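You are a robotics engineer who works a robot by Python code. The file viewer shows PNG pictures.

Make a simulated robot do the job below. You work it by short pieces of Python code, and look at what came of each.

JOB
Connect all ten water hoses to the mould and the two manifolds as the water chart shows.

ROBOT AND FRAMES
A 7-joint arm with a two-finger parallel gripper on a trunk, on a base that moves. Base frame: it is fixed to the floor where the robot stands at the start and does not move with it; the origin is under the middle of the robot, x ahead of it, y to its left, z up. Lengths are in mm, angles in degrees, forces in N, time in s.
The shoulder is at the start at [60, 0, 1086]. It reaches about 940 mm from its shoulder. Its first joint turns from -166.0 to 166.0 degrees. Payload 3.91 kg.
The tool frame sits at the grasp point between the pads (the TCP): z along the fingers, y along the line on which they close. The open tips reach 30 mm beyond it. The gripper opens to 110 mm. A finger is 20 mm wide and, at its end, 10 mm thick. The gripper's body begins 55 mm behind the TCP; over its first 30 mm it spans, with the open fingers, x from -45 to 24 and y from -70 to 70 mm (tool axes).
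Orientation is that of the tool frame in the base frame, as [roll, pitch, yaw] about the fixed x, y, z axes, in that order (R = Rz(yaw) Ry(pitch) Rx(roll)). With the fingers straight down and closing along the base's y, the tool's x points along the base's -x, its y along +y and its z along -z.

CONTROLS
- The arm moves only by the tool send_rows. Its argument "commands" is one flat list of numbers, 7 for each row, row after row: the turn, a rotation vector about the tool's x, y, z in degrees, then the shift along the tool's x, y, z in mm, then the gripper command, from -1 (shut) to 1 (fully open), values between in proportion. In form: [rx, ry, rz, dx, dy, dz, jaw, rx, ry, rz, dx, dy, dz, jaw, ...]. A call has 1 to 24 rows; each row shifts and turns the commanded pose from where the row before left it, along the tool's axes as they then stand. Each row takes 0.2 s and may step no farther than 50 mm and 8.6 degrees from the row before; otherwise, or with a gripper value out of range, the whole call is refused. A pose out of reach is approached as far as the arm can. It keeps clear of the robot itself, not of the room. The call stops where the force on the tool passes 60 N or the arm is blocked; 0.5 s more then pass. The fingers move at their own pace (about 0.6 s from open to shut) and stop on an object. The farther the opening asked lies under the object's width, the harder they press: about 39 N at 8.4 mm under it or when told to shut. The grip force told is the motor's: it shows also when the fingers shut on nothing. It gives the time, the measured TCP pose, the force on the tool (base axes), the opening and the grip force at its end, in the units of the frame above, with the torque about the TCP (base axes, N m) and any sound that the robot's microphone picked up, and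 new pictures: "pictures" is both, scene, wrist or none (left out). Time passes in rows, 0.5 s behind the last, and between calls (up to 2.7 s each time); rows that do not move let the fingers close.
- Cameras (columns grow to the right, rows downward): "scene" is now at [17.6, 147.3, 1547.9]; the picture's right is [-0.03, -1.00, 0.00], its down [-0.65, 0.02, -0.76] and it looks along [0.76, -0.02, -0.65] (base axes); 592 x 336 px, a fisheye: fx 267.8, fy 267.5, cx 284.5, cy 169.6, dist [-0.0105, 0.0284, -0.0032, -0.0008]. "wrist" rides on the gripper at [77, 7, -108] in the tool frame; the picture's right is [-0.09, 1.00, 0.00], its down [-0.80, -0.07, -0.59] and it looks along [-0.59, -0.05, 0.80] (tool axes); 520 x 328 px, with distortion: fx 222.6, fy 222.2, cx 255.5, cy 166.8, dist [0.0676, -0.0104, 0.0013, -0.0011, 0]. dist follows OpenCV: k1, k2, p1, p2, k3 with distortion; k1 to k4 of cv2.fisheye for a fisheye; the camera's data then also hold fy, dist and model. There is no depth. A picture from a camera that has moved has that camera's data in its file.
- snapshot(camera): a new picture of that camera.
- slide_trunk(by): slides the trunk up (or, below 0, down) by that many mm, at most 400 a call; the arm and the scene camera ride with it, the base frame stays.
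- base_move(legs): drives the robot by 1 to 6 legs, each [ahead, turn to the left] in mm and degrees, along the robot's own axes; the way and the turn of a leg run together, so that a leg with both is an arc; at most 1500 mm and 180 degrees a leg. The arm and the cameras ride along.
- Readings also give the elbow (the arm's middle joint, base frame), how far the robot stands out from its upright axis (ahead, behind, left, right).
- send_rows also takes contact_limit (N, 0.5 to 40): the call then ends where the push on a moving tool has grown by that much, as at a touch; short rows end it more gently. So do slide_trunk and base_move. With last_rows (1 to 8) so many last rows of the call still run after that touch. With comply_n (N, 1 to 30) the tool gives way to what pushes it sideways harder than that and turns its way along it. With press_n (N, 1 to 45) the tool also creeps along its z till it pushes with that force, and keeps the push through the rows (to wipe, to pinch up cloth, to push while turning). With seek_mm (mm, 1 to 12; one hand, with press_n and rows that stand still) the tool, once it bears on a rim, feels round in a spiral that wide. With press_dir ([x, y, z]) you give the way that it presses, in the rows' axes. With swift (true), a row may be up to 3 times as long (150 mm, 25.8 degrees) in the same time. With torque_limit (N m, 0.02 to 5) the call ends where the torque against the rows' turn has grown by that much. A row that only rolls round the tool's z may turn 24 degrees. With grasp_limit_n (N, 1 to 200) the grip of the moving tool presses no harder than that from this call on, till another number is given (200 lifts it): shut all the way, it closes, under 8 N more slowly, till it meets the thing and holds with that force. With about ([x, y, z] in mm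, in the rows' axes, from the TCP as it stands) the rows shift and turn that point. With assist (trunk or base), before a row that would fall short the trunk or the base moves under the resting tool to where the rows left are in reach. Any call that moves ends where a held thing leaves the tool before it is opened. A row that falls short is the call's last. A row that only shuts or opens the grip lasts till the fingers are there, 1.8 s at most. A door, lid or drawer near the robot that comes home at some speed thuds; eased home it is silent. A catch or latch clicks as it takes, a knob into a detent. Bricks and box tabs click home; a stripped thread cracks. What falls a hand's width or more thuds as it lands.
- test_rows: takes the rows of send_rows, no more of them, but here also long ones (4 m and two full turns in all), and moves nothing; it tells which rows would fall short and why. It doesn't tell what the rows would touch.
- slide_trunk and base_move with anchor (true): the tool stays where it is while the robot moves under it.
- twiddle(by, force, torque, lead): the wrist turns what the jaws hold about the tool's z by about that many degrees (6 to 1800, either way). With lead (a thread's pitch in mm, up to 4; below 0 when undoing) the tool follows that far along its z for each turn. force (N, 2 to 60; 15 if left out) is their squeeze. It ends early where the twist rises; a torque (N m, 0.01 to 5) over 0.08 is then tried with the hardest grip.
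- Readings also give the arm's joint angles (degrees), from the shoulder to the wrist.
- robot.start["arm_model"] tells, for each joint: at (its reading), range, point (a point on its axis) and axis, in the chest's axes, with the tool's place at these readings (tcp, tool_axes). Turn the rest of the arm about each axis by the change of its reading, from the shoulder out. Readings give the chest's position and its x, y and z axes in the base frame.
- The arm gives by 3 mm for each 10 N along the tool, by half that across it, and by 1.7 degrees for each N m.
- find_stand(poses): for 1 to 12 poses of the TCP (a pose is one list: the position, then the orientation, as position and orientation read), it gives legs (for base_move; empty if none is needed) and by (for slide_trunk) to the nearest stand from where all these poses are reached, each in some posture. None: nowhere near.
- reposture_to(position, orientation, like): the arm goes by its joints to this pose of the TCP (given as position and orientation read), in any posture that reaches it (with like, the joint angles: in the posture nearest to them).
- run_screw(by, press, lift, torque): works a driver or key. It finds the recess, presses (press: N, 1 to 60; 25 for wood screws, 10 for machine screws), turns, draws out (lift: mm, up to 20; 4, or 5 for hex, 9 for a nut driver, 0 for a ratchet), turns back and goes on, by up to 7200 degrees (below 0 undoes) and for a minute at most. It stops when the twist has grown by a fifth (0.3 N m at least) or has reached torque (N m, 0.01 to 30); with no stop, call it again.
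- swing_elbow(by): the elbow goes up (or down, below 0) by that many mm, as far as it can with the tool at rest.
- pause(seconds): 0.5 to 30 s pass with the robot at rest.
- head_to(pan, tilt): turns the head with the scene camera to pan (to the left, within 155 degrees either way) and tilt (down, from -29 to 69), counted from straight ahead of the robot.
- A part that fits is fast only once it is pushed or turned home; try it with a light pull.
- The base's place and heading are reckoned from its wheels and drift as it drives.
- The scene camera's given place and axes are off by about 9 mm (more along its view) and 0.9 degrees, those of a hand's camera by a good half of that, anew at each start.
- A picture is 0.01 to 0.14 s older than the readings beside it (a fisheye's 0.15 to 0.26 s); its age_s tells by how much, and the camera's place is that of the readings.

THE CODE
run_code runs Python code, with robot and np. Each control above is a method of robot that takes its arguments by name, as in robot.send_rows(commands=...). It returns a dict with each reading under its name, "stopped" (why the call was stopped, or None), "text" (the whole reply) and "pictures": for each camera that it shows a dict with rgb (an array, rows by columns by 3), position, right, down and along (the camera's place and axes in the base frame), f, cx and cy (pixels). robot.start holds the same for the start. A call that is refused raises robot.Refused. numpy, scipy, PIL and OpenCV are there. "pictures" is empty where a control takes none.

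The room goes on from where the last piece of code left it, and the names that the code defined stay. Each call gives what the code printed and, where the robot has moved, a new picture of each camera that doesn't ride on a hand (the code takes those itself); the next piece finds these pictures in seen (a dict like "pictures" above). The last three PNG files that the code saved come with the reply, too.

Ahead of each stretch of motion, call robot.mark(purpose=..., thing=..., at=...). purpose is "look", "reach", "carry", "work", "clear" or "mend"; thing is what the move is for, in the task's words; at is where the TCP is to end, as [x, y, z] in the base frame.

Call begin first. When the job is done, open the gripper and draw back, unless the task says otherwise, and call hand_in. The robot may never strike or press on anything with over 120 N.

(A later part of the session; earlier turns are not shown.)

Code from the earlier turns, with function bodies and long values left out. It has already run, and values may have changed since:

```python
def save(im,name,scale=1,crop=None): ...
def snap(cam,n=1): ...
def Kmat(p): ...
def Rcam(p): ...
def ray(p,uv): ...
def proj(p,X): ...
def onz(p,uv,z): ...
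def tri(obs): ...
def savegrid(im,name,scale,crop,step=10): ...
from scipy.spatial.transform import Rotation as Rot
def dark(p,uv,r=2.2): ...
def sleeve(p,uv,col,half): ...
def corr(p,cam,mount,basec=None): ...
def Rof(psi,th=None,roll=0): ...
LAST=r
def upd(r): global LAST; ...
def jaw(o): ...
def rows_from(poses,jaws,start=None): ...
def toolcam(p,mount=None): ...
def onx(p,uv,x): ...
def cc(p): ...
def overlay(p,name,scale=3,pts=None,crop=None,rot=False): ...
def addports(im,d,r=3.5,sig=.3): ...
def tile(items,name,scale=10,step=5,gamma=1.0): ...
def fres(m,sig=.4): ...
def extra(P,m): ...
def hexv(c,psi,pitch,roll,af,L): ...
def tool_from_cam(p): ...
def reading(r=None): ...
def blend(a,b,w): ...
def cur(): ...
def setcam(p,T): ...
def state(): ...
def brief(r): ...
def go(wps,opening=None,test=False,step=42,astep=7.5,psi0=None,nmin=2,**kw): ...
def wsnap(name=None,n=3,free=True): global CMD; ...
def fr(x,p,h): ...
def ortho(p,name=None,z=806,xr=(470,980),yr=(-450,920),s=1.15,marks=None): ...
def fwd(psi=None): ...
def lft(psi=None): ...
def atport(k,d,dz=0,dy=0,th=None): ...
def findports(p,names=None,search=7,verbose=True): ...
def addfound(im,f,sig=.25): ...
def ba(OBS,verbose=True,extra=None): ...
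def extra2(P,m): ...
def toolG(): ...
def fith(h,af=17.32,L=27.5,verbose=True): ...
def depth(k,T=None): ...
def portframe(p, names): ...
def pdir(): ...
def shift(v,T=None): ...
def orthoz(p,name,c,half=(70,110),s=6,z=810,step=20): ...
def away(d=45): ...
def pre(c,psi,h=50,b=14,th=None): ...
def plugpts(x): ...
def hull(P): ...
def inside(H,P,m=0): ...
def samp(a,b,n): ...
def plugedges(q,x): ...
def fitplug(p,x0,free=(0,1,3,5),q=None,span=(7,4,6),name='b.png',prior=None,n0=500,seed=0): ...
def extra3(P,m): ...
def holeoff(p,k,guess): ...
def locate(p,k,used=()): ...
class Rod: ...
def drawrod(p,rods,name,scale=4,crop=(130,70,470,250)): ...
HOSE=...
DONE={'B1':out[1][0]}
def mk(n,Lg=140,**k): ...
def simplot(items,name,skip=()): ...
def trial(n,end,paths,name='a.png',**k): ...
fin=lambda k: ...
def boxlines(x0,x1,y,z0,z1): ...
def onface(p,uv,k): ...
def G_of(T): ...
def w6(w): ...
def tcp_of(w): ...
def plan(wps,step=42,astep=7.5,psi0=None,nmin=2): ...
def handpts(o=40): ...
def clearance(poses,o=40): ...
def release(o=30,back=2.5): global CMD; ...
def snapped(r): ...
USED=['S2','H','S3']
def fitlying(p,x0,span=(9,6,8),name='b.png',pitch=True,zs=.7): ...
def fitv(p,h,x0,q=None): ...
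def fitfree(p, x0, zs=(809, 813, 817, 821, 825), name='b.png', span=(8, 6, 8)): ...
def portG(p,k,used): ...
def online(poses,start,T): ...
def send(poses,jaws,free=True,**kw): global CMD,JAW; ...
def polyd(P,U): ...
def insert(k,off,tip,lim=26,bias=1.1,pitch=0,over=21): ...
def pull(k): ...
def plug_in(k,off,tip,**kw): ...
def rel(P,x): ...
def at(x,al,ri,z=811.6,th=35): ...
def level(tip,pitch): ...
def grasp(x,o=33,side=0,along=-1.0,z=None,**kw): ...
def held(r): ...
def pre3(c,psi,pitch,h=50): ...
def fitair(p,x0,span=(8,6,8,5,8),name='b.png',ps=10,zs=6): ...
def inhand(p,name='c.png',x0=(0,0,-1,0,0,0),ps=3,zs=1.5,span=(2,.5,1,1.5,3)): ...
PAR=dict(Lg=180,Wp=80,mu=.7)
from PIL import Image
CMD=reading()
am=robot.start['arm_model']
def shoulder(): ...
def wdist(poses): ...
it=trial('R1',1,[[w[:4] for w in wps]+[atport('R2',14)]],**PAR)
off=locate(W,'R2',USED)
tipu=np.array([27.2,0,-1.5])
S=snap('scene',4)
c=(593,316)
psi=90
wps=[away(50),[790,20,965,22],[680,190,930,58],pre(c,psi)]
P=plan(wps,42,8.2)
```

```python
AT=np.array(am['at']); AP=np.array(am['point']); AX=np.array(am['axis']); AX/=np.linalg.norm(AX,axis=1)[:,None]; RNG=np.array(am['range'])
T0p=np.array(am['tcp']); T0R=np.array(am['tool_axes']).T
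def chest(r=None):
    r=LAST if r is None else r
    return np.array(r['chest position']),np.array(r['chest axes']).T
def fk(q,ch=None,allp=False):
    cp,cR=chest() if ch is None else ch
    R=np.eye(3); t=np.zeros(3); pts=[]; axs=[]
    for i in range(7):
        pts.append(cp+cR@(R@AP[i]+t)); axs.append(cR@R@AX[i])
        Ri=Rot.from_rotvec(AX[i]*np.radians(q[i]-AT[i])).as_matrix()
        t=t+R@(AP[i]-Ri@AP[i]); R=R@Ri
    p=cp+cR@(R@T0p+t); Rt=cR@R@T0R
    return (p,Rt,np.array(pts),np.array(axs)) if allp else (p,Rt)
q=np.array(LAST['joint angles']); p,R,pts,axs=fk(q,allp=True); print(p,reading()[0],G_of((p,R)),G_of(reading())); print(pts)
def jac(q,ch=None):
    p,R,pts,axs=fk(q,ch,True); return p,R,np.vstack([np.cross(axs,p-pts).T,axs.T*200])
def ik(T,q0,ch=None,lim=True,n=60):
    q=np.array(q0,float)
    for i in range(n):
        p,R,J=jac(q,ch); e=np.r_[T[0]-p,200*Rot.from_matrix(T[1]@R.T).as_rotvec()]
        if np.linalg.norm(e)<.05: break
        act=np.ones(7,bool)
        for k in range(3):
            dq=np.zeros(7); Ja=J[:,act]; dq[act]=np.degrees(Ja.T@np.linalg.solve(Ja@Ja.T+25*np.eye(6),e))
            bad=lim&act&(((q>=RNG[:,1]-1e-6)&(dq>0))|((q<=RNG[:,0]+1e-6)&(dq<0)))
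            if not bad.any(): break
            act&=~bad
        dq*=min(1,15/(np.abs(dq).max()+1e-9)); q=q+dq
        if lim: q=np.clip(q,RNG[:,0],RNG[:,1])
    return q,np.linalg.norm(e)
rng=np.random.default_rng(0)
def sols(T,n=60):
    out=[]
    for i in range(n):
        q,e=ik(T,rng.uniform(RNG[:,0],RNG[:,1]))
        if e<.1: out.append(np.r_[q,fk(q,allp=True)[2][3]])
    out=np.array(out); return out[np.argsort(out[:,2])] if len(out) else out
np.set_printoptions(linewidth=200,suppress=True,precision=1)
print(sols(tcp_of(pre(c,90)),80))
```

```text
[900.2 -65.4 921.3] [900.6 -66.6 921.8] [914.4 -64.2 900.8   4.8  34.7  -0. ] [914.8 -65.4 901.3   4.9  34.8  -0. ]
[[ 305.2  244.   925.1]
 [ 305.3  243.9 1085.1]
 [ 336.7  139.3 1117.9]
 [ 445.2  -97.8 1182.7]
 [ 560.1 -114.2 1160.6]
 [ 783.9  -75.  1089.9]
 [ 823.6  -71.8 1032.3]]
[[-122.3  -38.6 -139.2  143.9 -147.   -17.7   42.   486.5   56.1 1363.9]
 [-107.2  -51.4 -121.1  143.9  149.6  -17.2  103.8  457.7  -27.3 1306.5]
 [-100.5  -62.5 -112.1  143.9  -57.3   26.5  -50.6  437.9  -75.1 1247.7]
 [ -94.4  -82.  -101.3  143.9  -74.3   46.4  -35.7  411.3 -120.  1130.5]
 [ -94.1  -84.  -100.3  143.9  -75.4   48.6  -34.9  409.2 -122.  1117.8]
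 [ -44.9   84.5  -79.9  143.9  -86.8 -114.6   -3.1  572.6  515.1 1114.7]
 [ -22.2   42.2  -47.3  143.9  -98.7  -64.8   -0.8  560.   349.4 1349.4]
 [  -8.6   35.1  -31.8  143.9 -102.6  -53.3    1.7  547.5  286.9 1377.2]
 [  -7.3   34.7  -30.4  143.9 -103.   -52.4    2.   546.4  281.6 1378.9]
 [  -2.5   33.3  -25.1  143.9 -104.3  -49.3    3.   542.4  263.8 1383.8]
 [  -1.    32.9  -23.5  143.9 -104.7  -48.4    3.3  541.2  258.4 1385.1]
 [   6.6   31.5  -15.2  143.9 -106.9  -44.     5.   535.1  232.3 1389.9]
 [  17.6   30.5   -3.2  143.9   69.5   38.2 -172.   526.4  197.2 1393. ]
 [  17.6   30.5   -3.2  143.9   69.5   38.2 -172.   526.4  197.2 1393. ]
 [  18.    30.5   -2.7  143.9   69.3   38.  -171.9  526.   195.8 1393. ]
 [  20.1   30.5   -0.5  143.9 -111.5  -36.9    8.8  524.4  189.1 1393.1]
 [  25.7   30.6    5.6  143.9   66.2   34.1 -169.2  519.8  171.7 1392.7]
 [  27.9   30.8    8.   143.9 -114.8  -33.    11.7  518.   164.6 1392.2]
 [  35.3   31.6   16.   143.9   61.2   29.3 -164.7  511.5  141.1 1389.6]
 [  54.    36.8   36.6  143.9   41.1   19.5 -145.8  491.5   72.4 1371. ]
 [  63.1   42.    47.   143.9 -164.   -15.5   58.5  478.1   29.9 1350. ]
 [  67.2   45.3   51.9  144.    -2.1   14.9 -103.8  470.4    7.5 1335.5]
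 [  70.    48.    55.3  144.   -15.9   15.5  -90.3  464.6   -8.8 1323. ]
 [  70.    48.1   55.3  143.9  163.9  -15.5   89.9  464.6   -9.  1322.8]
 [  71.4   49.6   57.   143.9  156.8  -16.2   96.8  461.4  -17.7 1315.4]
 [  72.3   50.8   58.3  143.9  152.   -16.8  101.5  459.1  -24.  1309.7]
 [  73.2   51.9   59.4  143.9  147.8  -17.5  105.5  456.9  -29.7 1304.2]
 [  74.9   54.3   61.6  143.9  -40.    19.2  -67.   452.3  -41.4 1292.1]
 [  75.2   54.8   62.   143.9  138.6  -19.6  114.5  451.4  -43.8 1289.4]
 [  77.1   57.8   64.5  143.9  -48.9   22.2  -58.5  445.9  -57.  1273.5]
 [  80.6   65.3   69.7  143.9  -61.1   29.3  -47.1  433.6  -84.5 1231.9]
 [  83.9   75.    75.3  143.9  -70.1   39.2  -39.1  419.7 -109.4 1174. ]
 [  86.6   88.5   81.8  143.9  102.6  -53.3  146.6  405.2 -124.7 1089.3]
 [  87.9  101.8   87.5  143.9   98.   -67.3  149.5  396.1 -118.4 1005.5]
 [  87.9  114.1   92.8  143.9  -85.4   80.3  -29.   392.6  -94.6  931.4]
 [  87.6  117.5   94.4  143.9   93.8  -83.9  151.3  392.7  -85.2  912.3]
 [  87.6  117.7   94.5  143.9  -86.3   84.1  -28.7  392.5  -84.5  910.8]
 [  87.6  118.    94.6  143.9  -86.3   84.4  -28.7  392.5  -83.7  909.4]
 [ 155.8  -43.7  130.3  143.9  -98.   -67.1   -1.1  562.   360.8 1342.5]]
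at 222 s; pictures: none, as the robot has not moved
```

```python
q0=np.array(LAST['joint angles'])
def track(poses,q):
    out=[]
    for T in poses:
        q,e=ik(T,q); out.append(np.r_[q,e])
    return np.array(out)
wa=[away(60)]
Q=track(plan(wa,42,8.2),q0); print(Q); qa=Q[-1,:7]
Tp=tcp_of(pre(c,90))
for like in ([54,36.8,36.6,143.9,41,19.5,-145.8],[63,42,47,144,16,15.5,-121],[67.2,45.3,51.9,144,-2.1,14.9,-103.8],[75,54,61.6,144,-40,19,-67],[80.6,65.3,69.7,143.9,-61.1,29.3,-47.1]):
    qt,e=ik(Tp,like); path=[fk(qa+(qt-qa)*u) for u in np.linspace(0,1,11)]
    print(qt); print(np.array([G_of(T) for T in path]).T); print(clearance(path,34))
```

```text
[[  82.1   71.7   72.8   91.4  103.9  -38.4 -172.     0. ]
 [  85.7   70.2   76.4   94.4  104.5  -40.9 -172.     0. ]
 [  87.    70.    78.    95.4  104.6  -42.1 -172.     0. ]]
[  54.    36.8   36.6  143.9   41.1   19.5 -145.7]
[[875.1 886.8 891.1 886.7 872.4 847.8 812.8 768.4 715.7 656.5 593. ]
 [-68.9 -28.4  15.8  62.4 109.6 155.3 197.4 234.2 264.2 286.9 302. ]
 [951.5 941.2 930.8 919.5 907.2 894.4 881.9 870.8 862.6 858.6 860. ]
 [  4.7  11.3  18.9  27.3  36.4  45.9  55.6  65.   73.9  82.3  90. ]
 [ 35.   36.2  37.   37.3  36.9  36.2  35.3  34.5  34.1  34.2  35. ]
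 [  0.   -6.1 -11.2 -14.9 -17.1 -17.8 -17.  -14.6 -10.8  -5.9   0. ]]
{'mould': (15, 3), 'chart': (73, 3), 'blue': (270, 8), 'red': (14, 2), 'redfoot': (62, 2)}
[  63.2   42.    47.1  144.    15.8   15.5 -121.3]
[[875.1 887.3 894.2 893.7 883.5 861.9 828.2 782.8 726.8 662.6 593. ]
 [-68.9 -37.9   0.2  44.4  92.8 142.5 190.  232.3 266.3 289.9 302. ]
 [951.5 946.7 942.5 936.9 929.  918.3 905.4 891.3 877.8 866.8 860. ]
 [  4.7   9.5  15.5  22.7  31.2  40.6  50.7  61.   71.1  80.9  90. ]
 [ 35.   37.2  39.3  40.9  41.6  41.5  40.6  39.3  37.8  36.3  35. ]
 [  0.   -6.6 -12.  -16.  -18.5 -19.5 -18.8 -16.3 -12.3  -6.7   0. ]]
{'mould': (15, 4), 'chart': (80, 4), 'blue': (263, 8), 'red': (14, 2), 'redfoot': (68, 3)}
[  67.2   45.3   51.9  144.    -2.1   14.9 -103.8]
[[875.1 888.3 897.4 899.2 891.  870.4 836.4 789.4 731.1 664.3 593. ]
 [-68.9 -43.1  -7.9  36.   86.2 139.  190.3 235.5 270.9 293.5 302. ]
 [951.5 949.4 948.7 946.8 941.6 932.5 919.5 903.8 887.2 871.9 860. ]
 [  4.7   8.3  13.4  20.   28.2  37.7  48.1  59.   69.9  80.3  90. ]
 [ 35.   38.   41.   43.6  45.2  45.6  44.8  43.1  40.7  37.9  35. ]
 [  0.   -6.9 -12.4 -16.4 -19.  -19.9 -19.1 -16.6 -12.5  -6.8   0. ]]
{'mould': (9, 4), 'chart': (75, 4), 'blue': (258, 8), 'red': (7, 3), 'redfoot': (73, 2)}
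[ 74.9  54.3  61.6 143.9 -39.9  19.2 -67. ]
[[875.1 892.1 906.  911.9 905.2 882.9 844.2 790.9 727.2 659.  593. ]
 [-68.9 -52.1 -20.   26.6  83.8 145.5 204.6 254.  288.2 304.2 302. ]
 [951.5 955.  962.2 968.3 969.5 963.8 950.5 931.  907.5 882.9 860. ]
 [  4.7   6.    9.5  15.3  23.5  33.7  45.4  57.7  69.7  80.6  90. ]
 [ 35.   40.1  45.8  51.   54.5  56.   55.2  52.3  47.8  41.9  35. ]
 [  0.   -7.1 -12.2 -15.6 -17.3 -17.6 -16.5 -13.9 -10.   -5.2   0. ]]
{'mould': (-3, 4), 'chart': (50, 4), 'blue': (246, 8), 'red': (13, 2), 'redfoot': (78, 2)}
[ 80.6  65.3  69.7 143.9 -61.1  29.3 -47.1]
[[875.1 896.3 913.3 919.6 909.9 881.3 834.6 774.4 708.3 645.  593. ]
 [-68.9 -54.7 -20.7  31.6  96.5 165.1 227.9 276.5 305.1 312.7 302. ]
 [951.5 958.4 970.8 982.6 988.4 985.2 971.8 949.4 920.7 889.5 860. ]
 [  4.7   4.9   7.9  14.1  23.3  34.9  47.8  60.9  72.9  82.8  90. ]
 [ 35.   42.2  50.2  57.2  62.1  64.2  63.2  59.3  53.   44.8  35. ]
 [  0.   -6.4 -10.3 -12.1 -12.7 -12.3 -10.9  -8.6  -5.6  -2.4   0. ]]
{'mould': (-8, 4), 'chart': (31, 4), 'blue': (238, 7), 'red': (14, 2), 'redfoot': (81, 1)}
at 222 s; pictures: none, as the robot has not moved
```

```python
for k,v in DONE.items(): print(k,np.array(v).shape,np.array(v)[::max(1,len(v)//7)].round(0).tolist())
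def hoseclear(poses,o=34,skip=(),extra={}):
    H=handpts(o); out={}
    from scipy.spatial import cKDTree
    for n,P in {**DONE,**extra}.items():
        if n in skip: continue
        P=np.array(P,float)
        if P.shape[1]==2: P=np.c_[P,np.full(len(P),850)]
        t=np.linspace(0,len(P)-1,200); P=np.array([np.interp(t,np.arange(len(P)),P[:,j]) for j in range(3)]).T
        tr=cKDTree(P); d=[tr.query(p+H@R.T)[0].min()-4 for p,R in poses]; out[n]=(round(min(d)),int(np.argmin(d)))
    return out
R2now=it[0][0].x
for mid in ([790,10,965,6],[760,60,960,10],[730,110,950,14]):
    wa=[away(50),mid]; P=plan(wa,42,8.2); Q=track(P,q0); print(Q[-1]); qa=Q[-1,:7]; go(wa,test=True,astep=8.2)
    for like in ([54,36.8,36.6,143.9,41,19.5,-145.8],[67.2,45.3,51.9,144,-2.1,14.9,-103.8]):
        qt,e=ik(Tp,like); path=[fk(qa+(qt-qa)*u) for u in np.linspace(0,1,11)]
        print(qt); print(np.array([G_of(T) for T in path]).T); print(clearance(path,34)); print(hoseclear(path,extra={'R1':R2now}))
```

```text
B1 (25, 3) [[880.0, 574.0, 899.0], [792.0, 571.0, 892.0], [725.0, 572.0, 864.0], [666.0, 549.0, 829.0], [641.0, 487.0, 806.0], [673.0, 424.0, 806.0], [736.0, 396.0, 825.0], [806.0, 396.0, 847.0], [893.0, 405.0, 855.0]]
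B2 (25, 3) [[901.0, 305.0, 854.0], [813.0, 298.0, 848.0], [744.0, 305.0, 826.0], [685.0, 341.0, 807.0], [657.0, 407.0, 807.0], [676.0, 470.0, 832.0], [729.0, 506.0, 867.0], [796.0, 518.0, 893.0], [885.0, 524.0, 899.0]]
K2 (15, 3) [[897.0, 355.0, 854.0], [833.0, 351.0, 854.0], [784.0, 345.0, 850.0], [746.0, 315.0, 846.0], [750.0, 270.0, 846.0], [791.0, 247.0, 850.0], [841.0, 248.0, 854.0], [905.0, 255.0, 854.0]]
B3 (25, 3) [[876.0, 624.0, 899.0], [788.0, 613.0, 893.0], [724.0, 586.0, 872.0], [678.0, 533.0, 853.0], [665.0, 463.0, 853.0], [690.0, 399.0, 875.0], [743.0, 361.0, 907.0], [809.0, 350.0, 934.0], [897.0, 355.0, 941.0]]
K3 (15, 3) [[901.0, 305.0, 941.0], [837.0, 298.0, 941.0], [787.0, 296.0, 937.0], [746.0, 320.0, 933.0], [743.0, 365.0, 933.0], [780.0, 394.0, 937.0], [829.0, 400.0, 941.0], [893.0, 405.0, 941.0]]
R3 (25, 3) [[909.0, 205.0, 854.0], [822.0, 192.0, 850.0], [761.0, 155.0, 835.0], [722.0, 95.0, 824.0], [712.0, 23.0, 827.0], [733.0, -44.0, 844.0], [780.0, -93.0, 870.0], [845.0, -116.0, 893.0], [933.0, -114.0, 899.0]]
[  96.8   58.9   79.4  118.9   99.3  -33.8 -155.8    0. ]
6 every row is in reach
[  54.    36.8   36.6  143.9   41.1   19.5 -145.7]
[[790.  798.3 800.7 796.7 785.8 768.  743.5 712.9 676.8 636.4 593. ]
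 [ 10.   42.7  77.6 113.8 150.1 185.2 217.7 246.5 270.6 289.2 302. ]
 [965.  948.4 932.9 918.4 904.8 892.3 881.2 871.9 864.9 860.8 860. ]
 [  6.   13.2  20.9  29.2  37.8  46.7  55.6  64.5  73.3  81.8  90. ]
 [ 35.   35.9  36.4  36.5  36.3  35.8  35.3  34.8  34.5  34.6  35. ]
 [  0.   -3.7  -6.6  -8.8 -10.1 -10.6 -10.1  -8.7  -6.5  -3.6   0. ]]
{'mould': (99, 3), 'chart': (150, 3), 'blue': (287, 8), 'red': (108, 1), 'redfoot': (139, 2)}
{'B1': (121, 9), 'B2': (61, 8), 'K2': (35, 7), 'B3': (94, 9), 'K3': (80, 7), 'R3': (41, 5), 'R1': (37, 9)}
[  67.2   45.3   51.9  144.    -2.1   14.9 -103.8]
[[790.  802.8 810.9 812.6 806.1 790.4 765.3 731.3 689.7 642.8 593. ]
 [ 10.   32.9  62.9  98.7 138.3 178.9 217.7 251.7 278.3 295.5 302. ]
 [965.  957.7 951.2 944.2 935.8 925.5 913.4 900.  885.9 872.3 860. ]
 [  6.   11.   17.1  24.3  32.4  41.3  50.8  60.7  70.7  80.5  90. ]
 [ 35.   38.   40.5  42.5  43.6  43.8  43.2  41.9  40.   37.7  35. ]
 [  0.   -4.4  -7.9 -10.5 -12.  -12.6 -12.1 -10.6  -8.   -4.4   0. ]]
{'mould': (87, 3), 'chart': (135, 3), 'blue': (274, 8), 'red': (98, 2), 'redfoot': (137, 2)}
{'B1': (119, 9), 'B2': (69, 8), 'K2': (44, 8), 'B3': (82, 8), 'K3': (56, 7), 'R3': (62, 6), 'R1': (38, 10)}
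[  98.6   56.    80.6  127.7   94.8  -30.8 -149.7    0. ]
7 every row is in reach
[  54.    36.8   36.6  143.9   41.1   19.5 -145.7]
[[760.  766.1 767.  762.5 752.5 736.9 716.2 690.7 661.1 628.2 593. ]
 [ 60.   88.6 118.6 149.2 179.4 208.2 234.7 257.9 277.2 292.  302. ]
 [960.  944.  929.  915.1 902.3 890.7 880.5 872.1 865.6 861.5 860. ]
 [ 10.   17.1  24.6  32.5  40.6  48.9  57.3  65.7  74.   82.1  90. ]
 [ 35.   35.8  36.2  36.3  36.2  35.9  35.5  35.1  34.8  34.8  35. ]
 [  0.   -2.7  -4.9  -6.5  -7.5  -7.9  -7.6  -6.6  -4.9  -2.7   0. ]]
{'mould': (129, 3), 'chart': (176, 3), 'blue': (292, 7), 'red': (148, 1), 'redfoot': (175, 1)}
{'B1': (122, 9), 'B2': (65, 8), 'K2': (41, 7), 'B3': (95, 9), 'K3': (82, 7), 'R3': (49, 5), 'R1': (38, 9)}
[  67.2   45.3   51.9  144.    -2.1   14.9 -103.8]
[[760.  771.8 778.8 779.6 773.3 759.3 737.4 708.4 673.4 634.2 593. ]
 [ 60.   80.7 107.2 138.  171.3 205.  236.7 264.  285.  298.  302. ]
 [960.  953.4 947.1 940.2 932.1 922.4 911.2 898.8 885.6 872.4 860. ]
 [ 10.   15.2  21.3  28.3  36.   44.4  53.3  62.5  71.8  81.   90. ]
 [ 35.   37.9  40.3  42.1  43.1  43.4  42.9  41.7  39.9  37.6  35. ]
 [  0.   -3.5  -6.2  -8.2  -9.5 -10.   -9.7  -8.5  -6.4  -3.6   0. ]]
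{'mould': (115, 3), 'chart': (161, 3), 'blue': (279, 7), 'red': (141, 1), 'redfoot': (173, 1)}
{'B1': (120, 9), 'B2': (72, 8), 'K2': (50, 7), 'B3': (81, 8), 'K3': (55, 7), 'R3': (71, 5), 'R1': (38, 10)}
[  98.9   53.8   81.4  136.1   86.9  -28.4 -140.6    0. ]
9 every row is in reach
[  54.    36.8   36.6  143.9   41.1   19.5 -145.7]
[[730.  733.7 733.1 728.1 718.9 705.7 688.7 668.4 645.2 619.9 593. ]
 [110.  135.  160.5 185.6 209.7 232.2 252.5 270.  284.2 295.  302. ]
 [950.  935.6 922.1 909.5 898.  887.7 878.7 871.2 865.5 861.7 860. ]
 [ 14.   21.1  28.4  36.   43.7  51.4  59.3  67.1  74.9  82.5  90. ]
 [ 35.   35.6  35.9  36.   35.9  35.7  35.4  35.1  34.9  34.9  35. ]
 [  0.   -1.7  -3.1  -4.2  -4.9  -5.1  -5.   -4.4  -3.3  -1.8   0. ]]
{'mould': (159, 2), 'chart': (202, 3), 'blue': (295, 7), 'red': (190, 0), 'redfoot': (216, 0)}
{'B1': (123, 9), 'B2': (69, 8), 'K2': (49, 6), 'B3': (96, 8), 'K3': (85, 6), 'R3': (64, 4), 'R1': (38, 10)}
[  67.2   45.3   51.9  144.    -2.1   14.9 -103.8]
[[730.  740.6 746.3 746.5 740.4 728.1 709.7 685.8 657.4 625.9 593. ]
 [110.  129.2 152.3 178.2 205.3 232.  256.5 277.  292.2 300.8 302. ]
 [950.  945.1 939.9 933.9 926.7 918.1 908.1 896.8 884.7 872.2 860. ]
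 [ 14.   19.5  25.6  32.4  39.8  47.7  55.9  64.4  73.   81.6  90. ]
 [ 35.   37.9  40.1  41.8  42.7  43.   42.5  41.4  39.7  37.6  35. ]
 [  0.   -2.5  -4.4  -5.9  -6.9  -7.4  -7.2  -6.4  -4.9  -2.8   0. ]]
{'mould': (143, 3), 'chart': (189, 3), 'blue': (280, 7), 'red': (188, 1), 'redfoot': (215, 1)}
{'B1': (121, 9), 'B2': (74, 8), 'K2': (56, 7), 'B3': (80, 8), 'K3': (58, 7), 'R3': (79, 4), 'R1': (38, 10)}
at 222 s; pictures: scene
```

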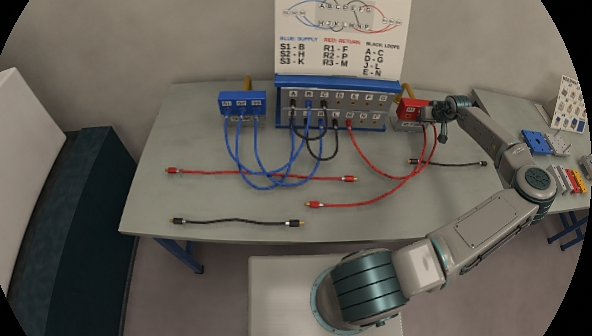

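```python
release(back=3.8)
robot.mark(purpose='reach',thing='free plug of the red hose on R2',at=list(Tp[0]))
r=go([away(50),[750,75,958,11]],opening=34,astep=8.2)
qa=np.array(r['joint angles'])
qt,e=ik(Tp,[57,38.5,40,144,35,18,-140]); path=[fk(qa+(qt-qa)*u) for u in np.linspace(0,1,11)]
print(qt,e); print(np.array([G_of(T) for T in path]).T); print(clearance(path,34)); print(hoseclear(path,extra={'R1':R2now}))
```

```text
t 223.0 G [914.  -66.2 902.7   4.5  34.8   0. ] F [-0.7, 0.0, -0.2] T [-0.02, 0.0, 0.03] open 30.1 gf 0.0 J [79.3, 73.2, 71.7, 88.5, 103.3, -38.3, -172.1] stop None
t 225.1 G [751.9  73.8 959.9  10.7  35.1   0. ] F [0.3, -0.6, -0.9] T [0.01, -0.05, 0.01] open 34.1 gf 0.1 J [98.2, 53.9, 79.9, 130.0, 93.4, -28.6, -147.0] stop None
[  56.6   38.5   39.9  143.9   35.    17.8 -139.8] 0.009332935212822484
[[752.5 758.3 759.4 755.5 746.4 731.9 712.3 687.9 659.4 627.4 593. ]
 [ 72.9  98.8 126.5 155.2 184.  211.7 237.3 260.  278.7 292.9 302. ]
 [959.2 945.4 932.4 919.9 908.1 897.  886.7 877.5 869.8 863.9 860. ]
 [ 10.7  17.6  24.8  32.5  40.4  48.6  56.9  65.3  73.6  81.9  90. ]
 [ 35.1  36.1  36.7  37.   37.   36.8  36.4  35.9  35.4  35.1  35. ]
 [  0.1  -2.5  -4.6  -6.1  -7.1  -7.5  -7.3  -6.4  -4.8  -2.7  -0. ]]
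{'mould': (136, 3), 'chart': (183, 3), 'blue': (292, 7), 'red': (159, 0), 'redfoot': (186, 1)}
{'B1': (123, 9), 'B2': (68, 8), 'K2': (46, 7), 'B3': (94, 8), 'K3': (79, 7), 'R3': (57, 5), 'R1': (38, 10)}
at 225 s; pictures: scene
```

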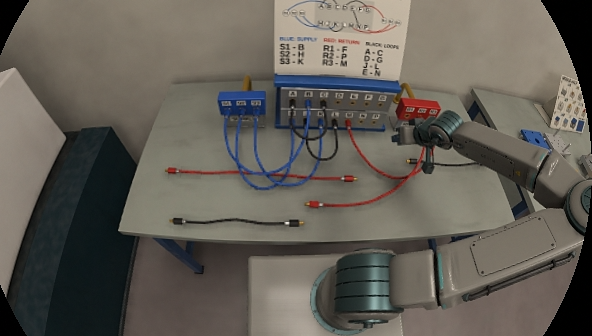

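```python
def repost(T,like):
    global CMD
    r=upd(robot.reposture_to(position=[float(x) for x in T[0]],orientation=[float(x) for x in Rot.from_matrix(T[1]).as_euler('xyz',degrees=True)],like=[float(x) for x in like]))
    brief(r); CMD=blend(T,reading(r),.5); return r
r=repost(Tp,qt)
W=wsnap(); x=fitlying(W,[593,316,809,90,0,0]); print(x)
Image.fromarray(W['rgb']).resize((1040,656),Image.LANCZOS).save('a.png')
```

```text
t 227.2 G [592.2 301.2 859.7  90.   34.9   0.1] F [-0.1, -0.4, 0.6] T [0.01, -0.01, 0.0] open 34.1 gf 0.1 J [56.2, 38.1, 39.5, 143.8, 35.6, 18.0, -140.1] stop None
plug [592.8 316.5 809.6  91.4  -0.8  47.9] score 2.20 next [(np.float64(2.19), [-0.0, 0.2, -0.1, -0.2, 0.3]), (np.float64(2.19), [-0.0, -0.1, 0.1, -0.3, -0.5])]
[592.8 316.5 809.6  91.4  -0.8  47.9]
at 227 s; pictures: scene, b.png, a.png
```

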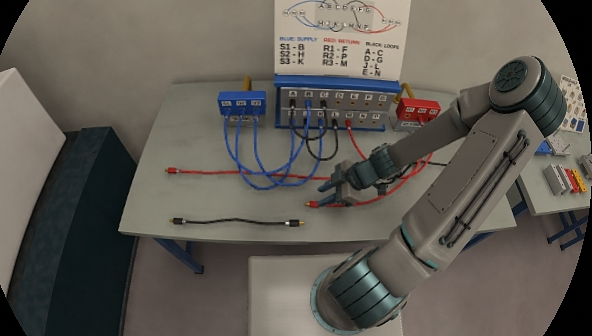

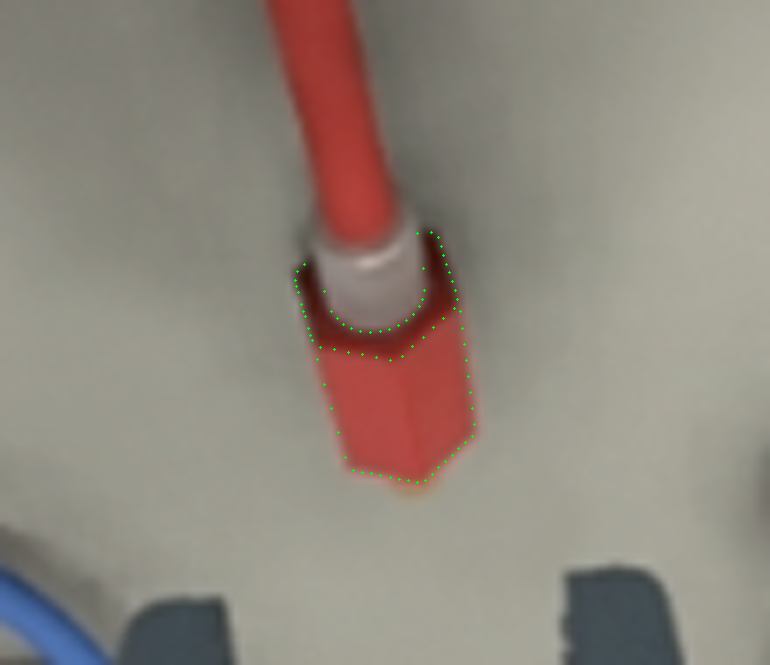

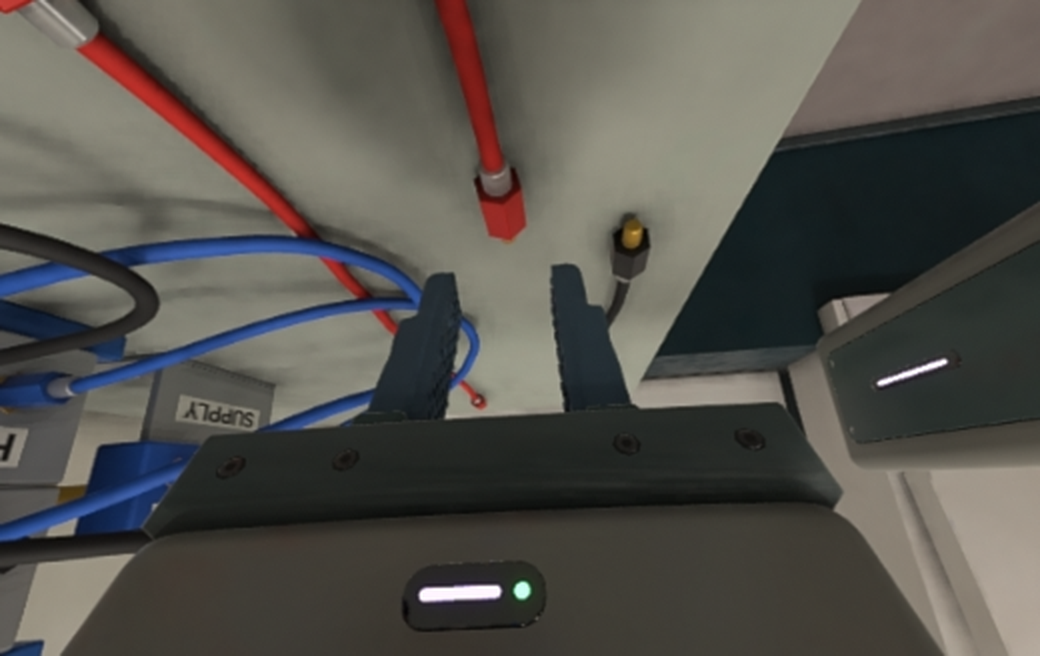

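```python
robot.mark(purpose='reach',thing='free plug of the red hose on R2',at=list(tcp_of([x[0],x[1],811,x[3]])[0]))
r=grasp(x); print(held(r))
W=wsnap(free=False); xh,tip=inhand(W,x0=(0,0,-1.5,0,0,0),zs=2)
wps=[[606,308,860,88],[690,215,900,55],[785,118,885,16],atport('P',54,-4)]
P=plan(wps,42,8.2); print(np.round(wdist(P))); print(clearance(P,20)); print(hoseclear(P,20)); go(wps,test=True,astep=8.2)
import copy
R=copy.deepcopy(it[0][0]); log=[]; R.run(0,[w[:4] for w in wps]+[atport('P',14)],log=log); simplot([(R,log,0)],'a.png',skip=('R1',)); print(R.x[::2].round(0))
```

```text
t 228.9 G [591.8 314.5 811.4  91.6  34.8   0.1] F [-0.2, 0.6, -0.2] T [0.01, 0.04, -0.01] open 18.9 gf 39.4 J [53.0, 49.2, 37.8, 141.9, 33.3, 9.5, -142.0] stop None
   > mean force: [-0.19, -0.05, -0.2]
True
plug [ 0.4  0.  -1.3 -0.5 -0.6 47.7] score 1.98 next [(np.float64(1.98), [-0.1, -0.0, 0.0, -0.0, -0.0]), (np.float64(1.98), [-0.0, 0.0, 0.0, -0.0, 0.0])]
   tip in hand [27.9 -0.2 -1.6]
[310. 311. 318. 325. 333. 341. 348. 355. 363. 374. 393. 423. 447. 458.]
{'mould': (44, 13), 'chart': (122, 13), 'blue': (310, 1), 'red': (81, 13), 'redfoot': (100, 13)}
{'B1': (112, 0), 'B2': (67, 0), 'K2': (80, 4), 'B3': (98, 1), 'K3': (91, 1), 'R3': (42, 10)}
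14 every row is in reach
[[917. 105. 854.]
 [852. 101. 853.]
 [805.  99. 842.]
 [759.  91. 826.]
 [718.  71. 811.]
 [687.  35. 804.]
 [679. -12. 809.]
 [695. -53. 827.]
 [730. -77. 850.]
 [773. -83. 871.]
 [819. -79. 888.]
 [866. -71. 898.]
 [930. -64. 899.]]
at 229 s; pictures: scene, c.png, a.png
```

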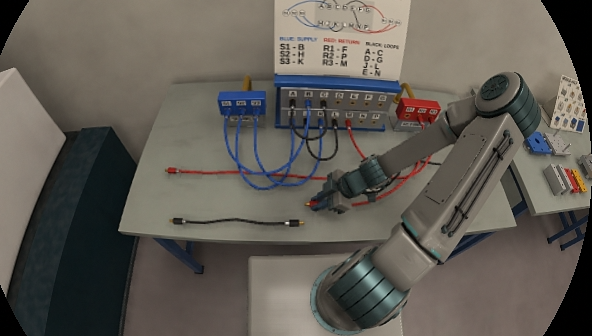

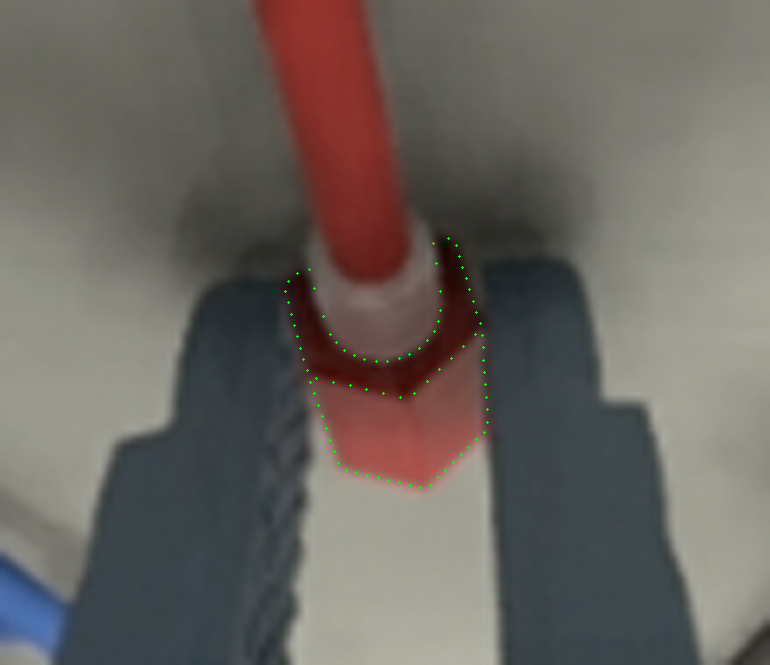

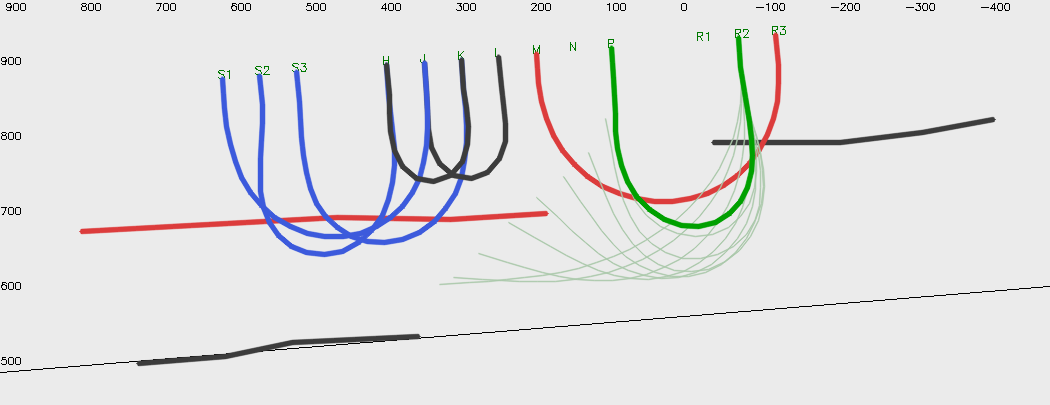

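```python
def jcourse(wps,q=None,k=3):
    Q=track(plan(wps,14,2.7),np.array(LAST['joint angles']) if q is None else q); print(Q[np.r_[0:len(Q)-1:k,len(Q)-1]]); return Q[-1,:7]
jcourse(wps)
wps2=[[606,308,860,88,32],[690,215,900,55,22],[785,118,885,16,27],atport('P',54,-4)]
jcourse(wps2)
```

```text
[[  53.6   47.9   38.4  142.3   33.7   10.2 -141.6    0. ]
 [  55.5   39.5   40.6  142.8   36.    16.5 -138.1    0. ]
 [  59.2   35.4   41.7  141.5   39.5   19.2 -135.1    0. ]
 [  62.5   33.6   42.1  140.2   42.9   19.6 -133.     0. ]
 [  65.1   32.9   42.3  138.8   46.4   18.8 -130.9    0. ]
 [  67.    33.1   42.6  137.4   50.2   16.7 -129.     0. ]
 [  68.9   34.3   43.6  136.    54.4   13.3 -127.6    0. ]
 [  71.5   36.2   45.8  134.8   58.9    8.6 -126.6    0. ]
 [  74.6   39.4   49.4  133.4   63.1    2.2 -125.7    0. ]
 [  77.4   44.3   54.1  131.3   65.1   -6.2 -123.2    0. ]
 [  77.2   49.6   57.2  127.9   64.8  -14.7 -118.     0. ]
 [  73.3   55.    57.1  122.    64.1  -21.2 -113.5    0. ]
 [  68.9   59.3   55.9  116.    64.   -24.7 -111.3    0. ]
 [  68.3   59.8   55.7  115.2   64.1  -25.1 -111.1    0. ]]
[[  53.3   47.7   38.3  142.4   33.7   10.  -141.5    0. ]
 [  52.5   37.5   39.2  143.2   36.3   15.4 -136.5    0. ]
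 [  50.5   30.6   36.6  142.    38.4   17.8 -130.1    0. ]
 [  48.    26.7   32.5  140.4   39.    18.9 -123.7    0. ]
 [  45.    24.5   27.6  138.3   38.7   19.5 -116.7    0. ]
 [  42.4   23.9   23.1  135.9   38.6   19.6 -110.     0. ]
 [  41.7   24.7   20.5  133.5   40.1   18.8 -105.3    0. ]
 [  42.1   25.8   19.1  131.6   42.7   17.3 -102.     0. ]
 [  43.2   27.2   18.6  129.8   46.    15.1  -99.4    0. ]
 [  44.5   29.1   19.1  127.8   50.    12.2  -97.3    0. ]
 [  45.9   31.8   20.7  125.2   54.4    8.2  -95.3    0. ]
 [  50.3   37.6   27.6  121.2   58.8    0.7  -95.3    0. ]
 [  58.1   47.7   39.7  116.9   55.7  -11.   -93.9    0. ]
 [  59.3   51.2   42.5  115.2   53.3  -14.6  -92.4    0. ]]
at 229 s; pictures: none, as the robot has not moved
```

```python
robot.mark(purpose='carry',thing='red hose from R2 to P',at=list(tcp_of(wps[-1])[0]))
r=go(wps,astep=8.2)
W=wsnap(); xh,tip=inhand(W,x0=xh); off=locate(W,'P',USED)
Image.fromarray(W['rgb']).resize((1040,656),Image.LANCZOS).save('a.png')
```

```text
t 232.2 G [863.3 103.  850.4   4.6  34.8   0.3] F [-0.3, 0.9, 1.1] T [-0.01, -0.06, 0.0] open 18.9 gf 38.6 J [67.7, 59.4, 55.2, 114.9, 64.6, -24.4, -110.9] stop None
plug [ 0.  -0.  -1.2  0.  -0.2 47. ] score 1.55 next [(np.float64(1.55), [0.0, -0.0, 0.0, -0.0, 0.1]), (np.float64(1.55), [0.0, -0.0, 0.0, -0.0, 0.1])]
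   tip in hand [27.5  0.  -1.3]
others ['D'] shift f,l,u [ 0.4 -0.4 -1.1] pred [-0.4 -1. ] direct [-0.1 -0.8] contrast 30
   port offset f,l,u [ 0.8 -0.1 -1. ]
at 233 s; pictures: scene, c.png, a.png
```

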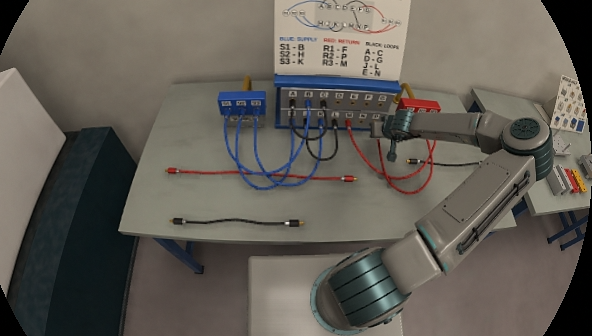

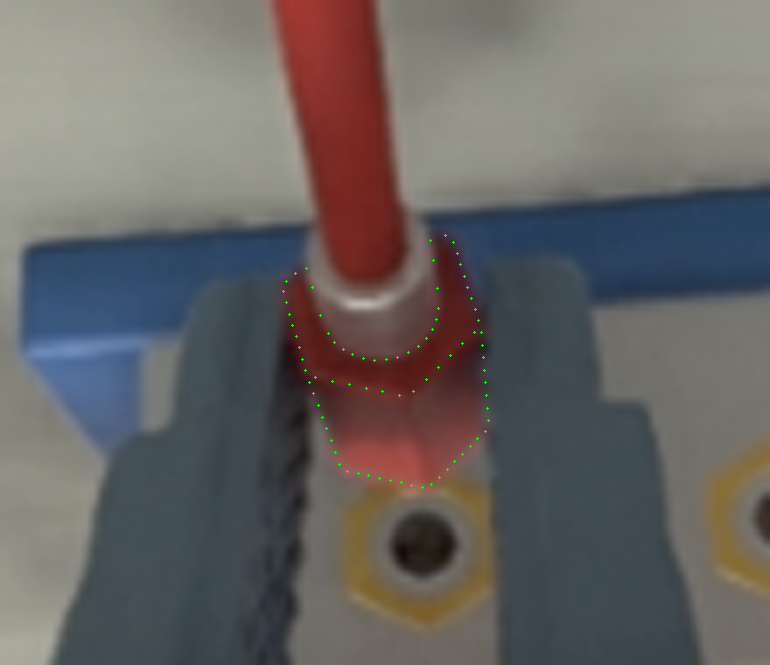

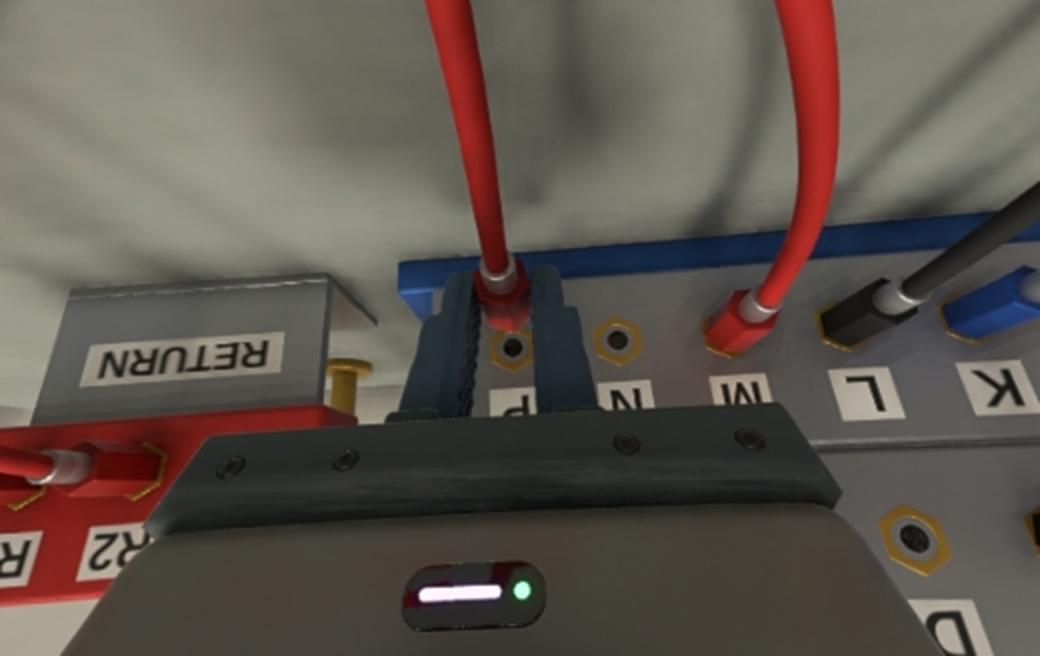

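```python
W=plug_in('P',off,np.array([27.6,0,-1.5])); print(USED)
S=snap('scene',4); ortho(S,'a.png')
```

```text
t 235.7 G [901.7 104.6 855.7   4.8  34.2   0.3] F [-23.5, 2.0, 1.7] T [0.1, 0.45, -0.02] open 18.9 gf 39.1 J [61.0, 58.5, 51.3, 106.8, 78.2, -21.7, -121.3] stop None
   > heard: snap
   off by [-8.8  0.1 -0.1]
aim dy,dz -0.3 1.6 now [14.9  0.6  1.3] in by 12.0 (home is about 11.5)
t 236.5 G [901.7 104.  855.2   5.   35.2   0.1] F [6.5, 2.1, -3.5] T [0.04, 0.02, -0.05] open 18.7 gf 38.9 J [62.2, 58.5, 52.0, 108.2, 73.1, -21.6, -117.1] stop None
   > mean force: [4.91, 1.22, -1.67]
   off by [ 4.1  0.5 -0.9]
pull: depth 14.9 -> [15.  -0.   0.7]
['S2', 'H', 'S3', 'K', 'J', 'L', 'S1', 'B', 'A', 'C', 'R3', 'M', 'R2', 'P']
at 237 s; pictures: scene, b.png, a.png
```

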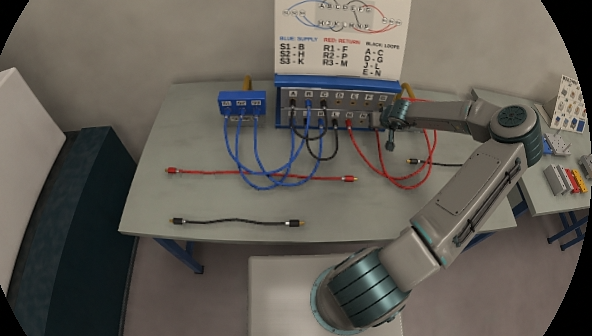

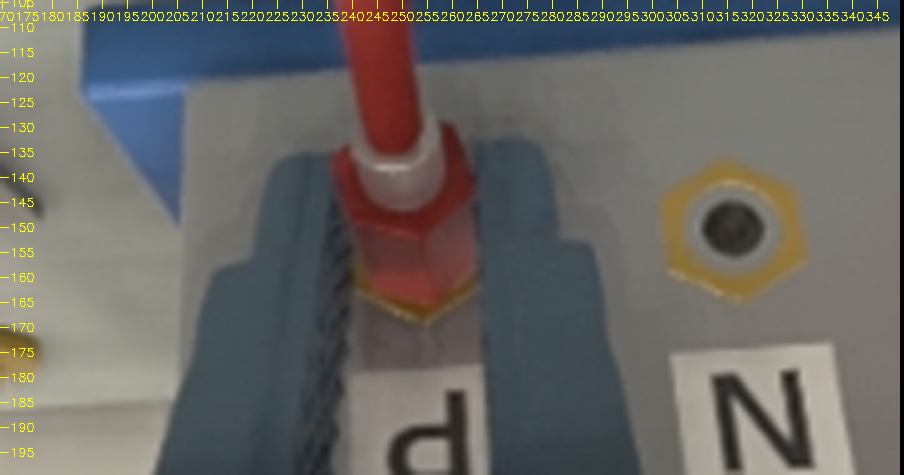

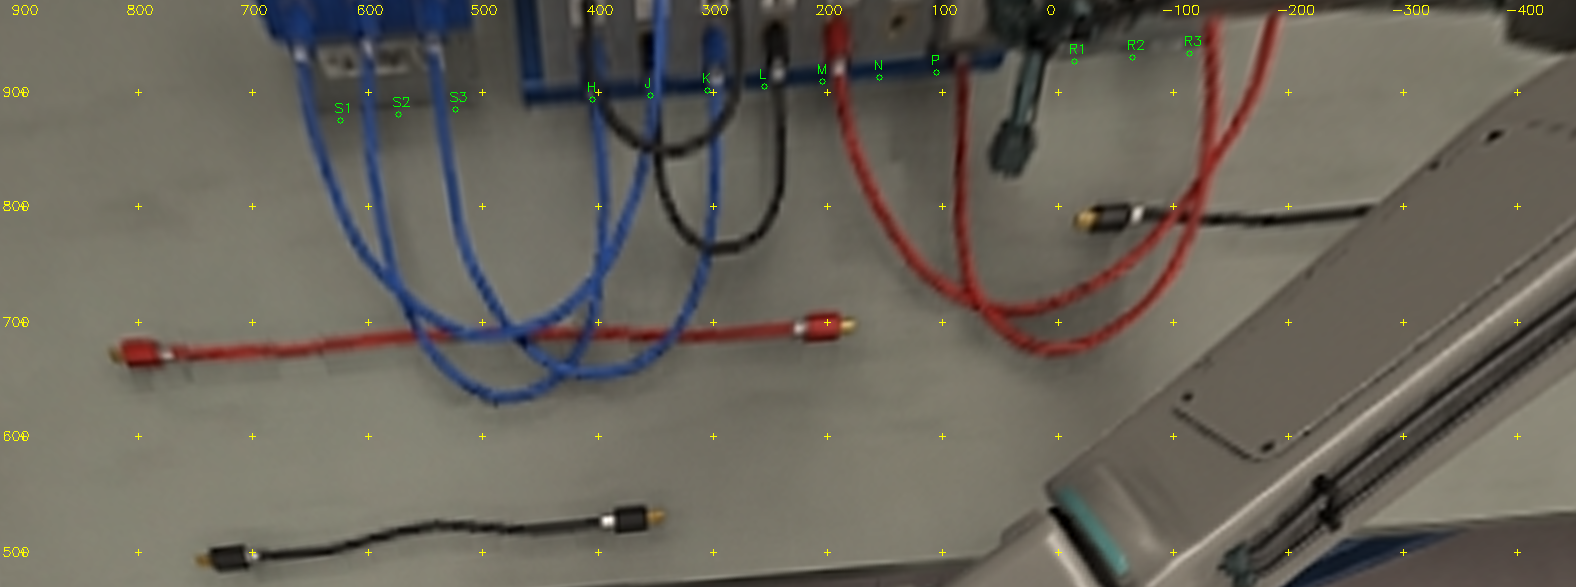

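```python
DONE['R1']=R.x.copy(); HOSE.pop('R1')
orthoz(S,'b.png',(535,380),half=(60,100),s=5)
print(HOSE['K1'])
c=(531,372); psi=-85
w_reach=[away(50),[740,200,950,-25],[610,330,905,-70],pre(c,psi)]
P=plan(w_reach,42,8.2); print(np.round(wdist(P))); print(clearance(P,34)); print(hoseclear(P))
qg=jcourse(w_reach+[[531,372,811,-85]],k=5)
def planfrom(w0,wps,step=42,astep=8.2):
    global CMD
    keep=CMD; CMD=tcp_of(w0)
    try: return plan(wps,step,astep)
    finally: CMD=keep
w0=[531,372,811,-85]
cands=[[[560,320,840,-85],[605,220,862,-82],[665,130,895,-62],[770,130,895,-15],atport('N',54,-4)],
       [[565,320,845,-85],[620,230,870,-78],[700,165,895,-48],[790,148,885,-10],atport('N',54,-4)]]
for w in cands:
    P=planfrom(w0,w); print(np.round(wdist(P))); print(hoseclear(P,20)); Q=track(planfrom(w0,w,14,2.7),qg); print(Q[::6],Q[-1])
it=trial('K1',1,[[v[:4] for v in w]+[atport('N',14)] for w in cands],**PAR)
```

```text
[(496, 735), (505, 620), (523, 530), (531, 362)]
[479. 451. 412. 375. 345. 323. 310. 307. 311. 320. 330. 339. 344. 348. 350.]
{'mould': (20, 0), 'chart': (89, 0), 'blue': (257, 9), 'red': (66, 0), 'redfoot': (83, 0)}
{'B1': (112, 12), 'B2': (93, 12), 'K2': (91, 8), 'B3': (74, 10), 'K3': (58, 8), 'R3': (71, 0), 'R1': (6, 0)}
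[[  62.9   57.2   52.2  109.3   74.1  -21.4 -117.5    0. ]
 [  69.1   48.    56.4  118.6   76.6  -20.8 -114.2    0. ]
 [  72.1   42.9   65.5  130.4   68.7  -32.9  -89.5    0. ]
 [  67.7   38.5   71.5  138.4   72.1  -46.3  -68.6    0. ]
 [  57.4   36.8   72.9  142.4   80.3  -58.5  -50.1    0. ]
 [  43.8   38.8   70.6  142.1   89.9  -68.8  -33.3    0. ]
 [  30.6   43.    67.2  139.6   99.4  -76.2  -16.8    0. ]
 [  18.5   48.    64.5  137.1  108.7  -79.9    0.6    0. ]
 [   8.    53.1   62.3  135.6  115.4  -79.5   16.7    0. ]
 [   3.7   60.5   54.2  135.4  107.7  -76.    23.8    0. ]
 [   3.6   61.    53.6  135.4  107.   -75.7   24.2    0. ]]
[342. 329. 318. 309. 306. 302. 299. 300. 303. 306. 309. 315. 325. 342. 367. 401. 428. 440.]
{'B1': (93, 0), 'B2': (88, 0), 'K2': (66, 17), 'B3': (76, 1), 'K3': (89, 17), 'R3': (20, 17), 'R1': (23, 16)}
[[  4.7  60.3  53.8 135.9 107.  -75.6  23.4   0. ]
 [ 18.5  52.3  54.8 140.5 104.5 -74.1  12.7   0. ]
 [ 32.1  46.2  53.2 143.1  97.2 -70.6   0.3   0. ]
 [ 46.5  38.5  52.8 144.2  86.8 -63.3 -18.1   0. ]
 [ 53.5  35.9  52.3 143.4  74.9 -55.3 -32.4   0. ]
 [ 57.4  36.   51.6 142.4  63.4 -47.7 -42.6   0. ]
 [ 61.1  37.   50.4 139.   53.4 -37.6 -54.    0. ]
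 [ 59.8  40.9  46.6 130.3  47.6 -25.8 -67.6   0. ]
 [ 52.6  48.7  40.5 118.6  45.1 -17.5 -77.7   0. ]] [ 52.6  48.7  40.5 118.6  45.1 -17.5 -77.7   0. ]
[342. 331. 323. 315. 313. 311. 308. 308. 312. 318. 326. 340. 361. 396. 426. 440.]
{'B1': (93, 0), 'B2': (88, 0), 'K2': (66, 15), 'B3': (73, 1), 'K3': (75, 5), 'R3': (20, 13), 'R1': (23, 15)}
[[  4.7  60.2  53.8 135.9 107.  -75.7  23.3   0. ]
 [ 18.4  51.9  55.5 139.5 105.5 -74.7  11.5   0. ]
 [ 31.8  45.7  54.8 141.8  97.3 -71.4  -3.3   0. ]
 [ 42.8  40.2  54.8 142.5  85.4 -64.6 -21.5   0. ]
 [ 50.5  37.7  54.2 142.3  73.3 -56.  -35.6   0. ]
 [ 55.9  38.2  52.7 140.3  61.2 -46.5 -47.6   0. ]
 [ 59.5  40.3  50.4 135.6  51.4 -35.2 -60.2   0. ]
 [ 56.1  46.3  44.4 124.   46.7 -22.5 -74.6   0. ]] [ 53.2  49.1  41.3 118.6  46.1 -17.9 -79.2   0. ]
[560.1 211.3 810.  161.6  -4.1] tail zmax 811 xmin 493 xmax 553
[561.3 215.9 810.  160.4  -4.1] tail zmax 811 xmin 493 xmax 548
at 237 s; pictures: b.png
```

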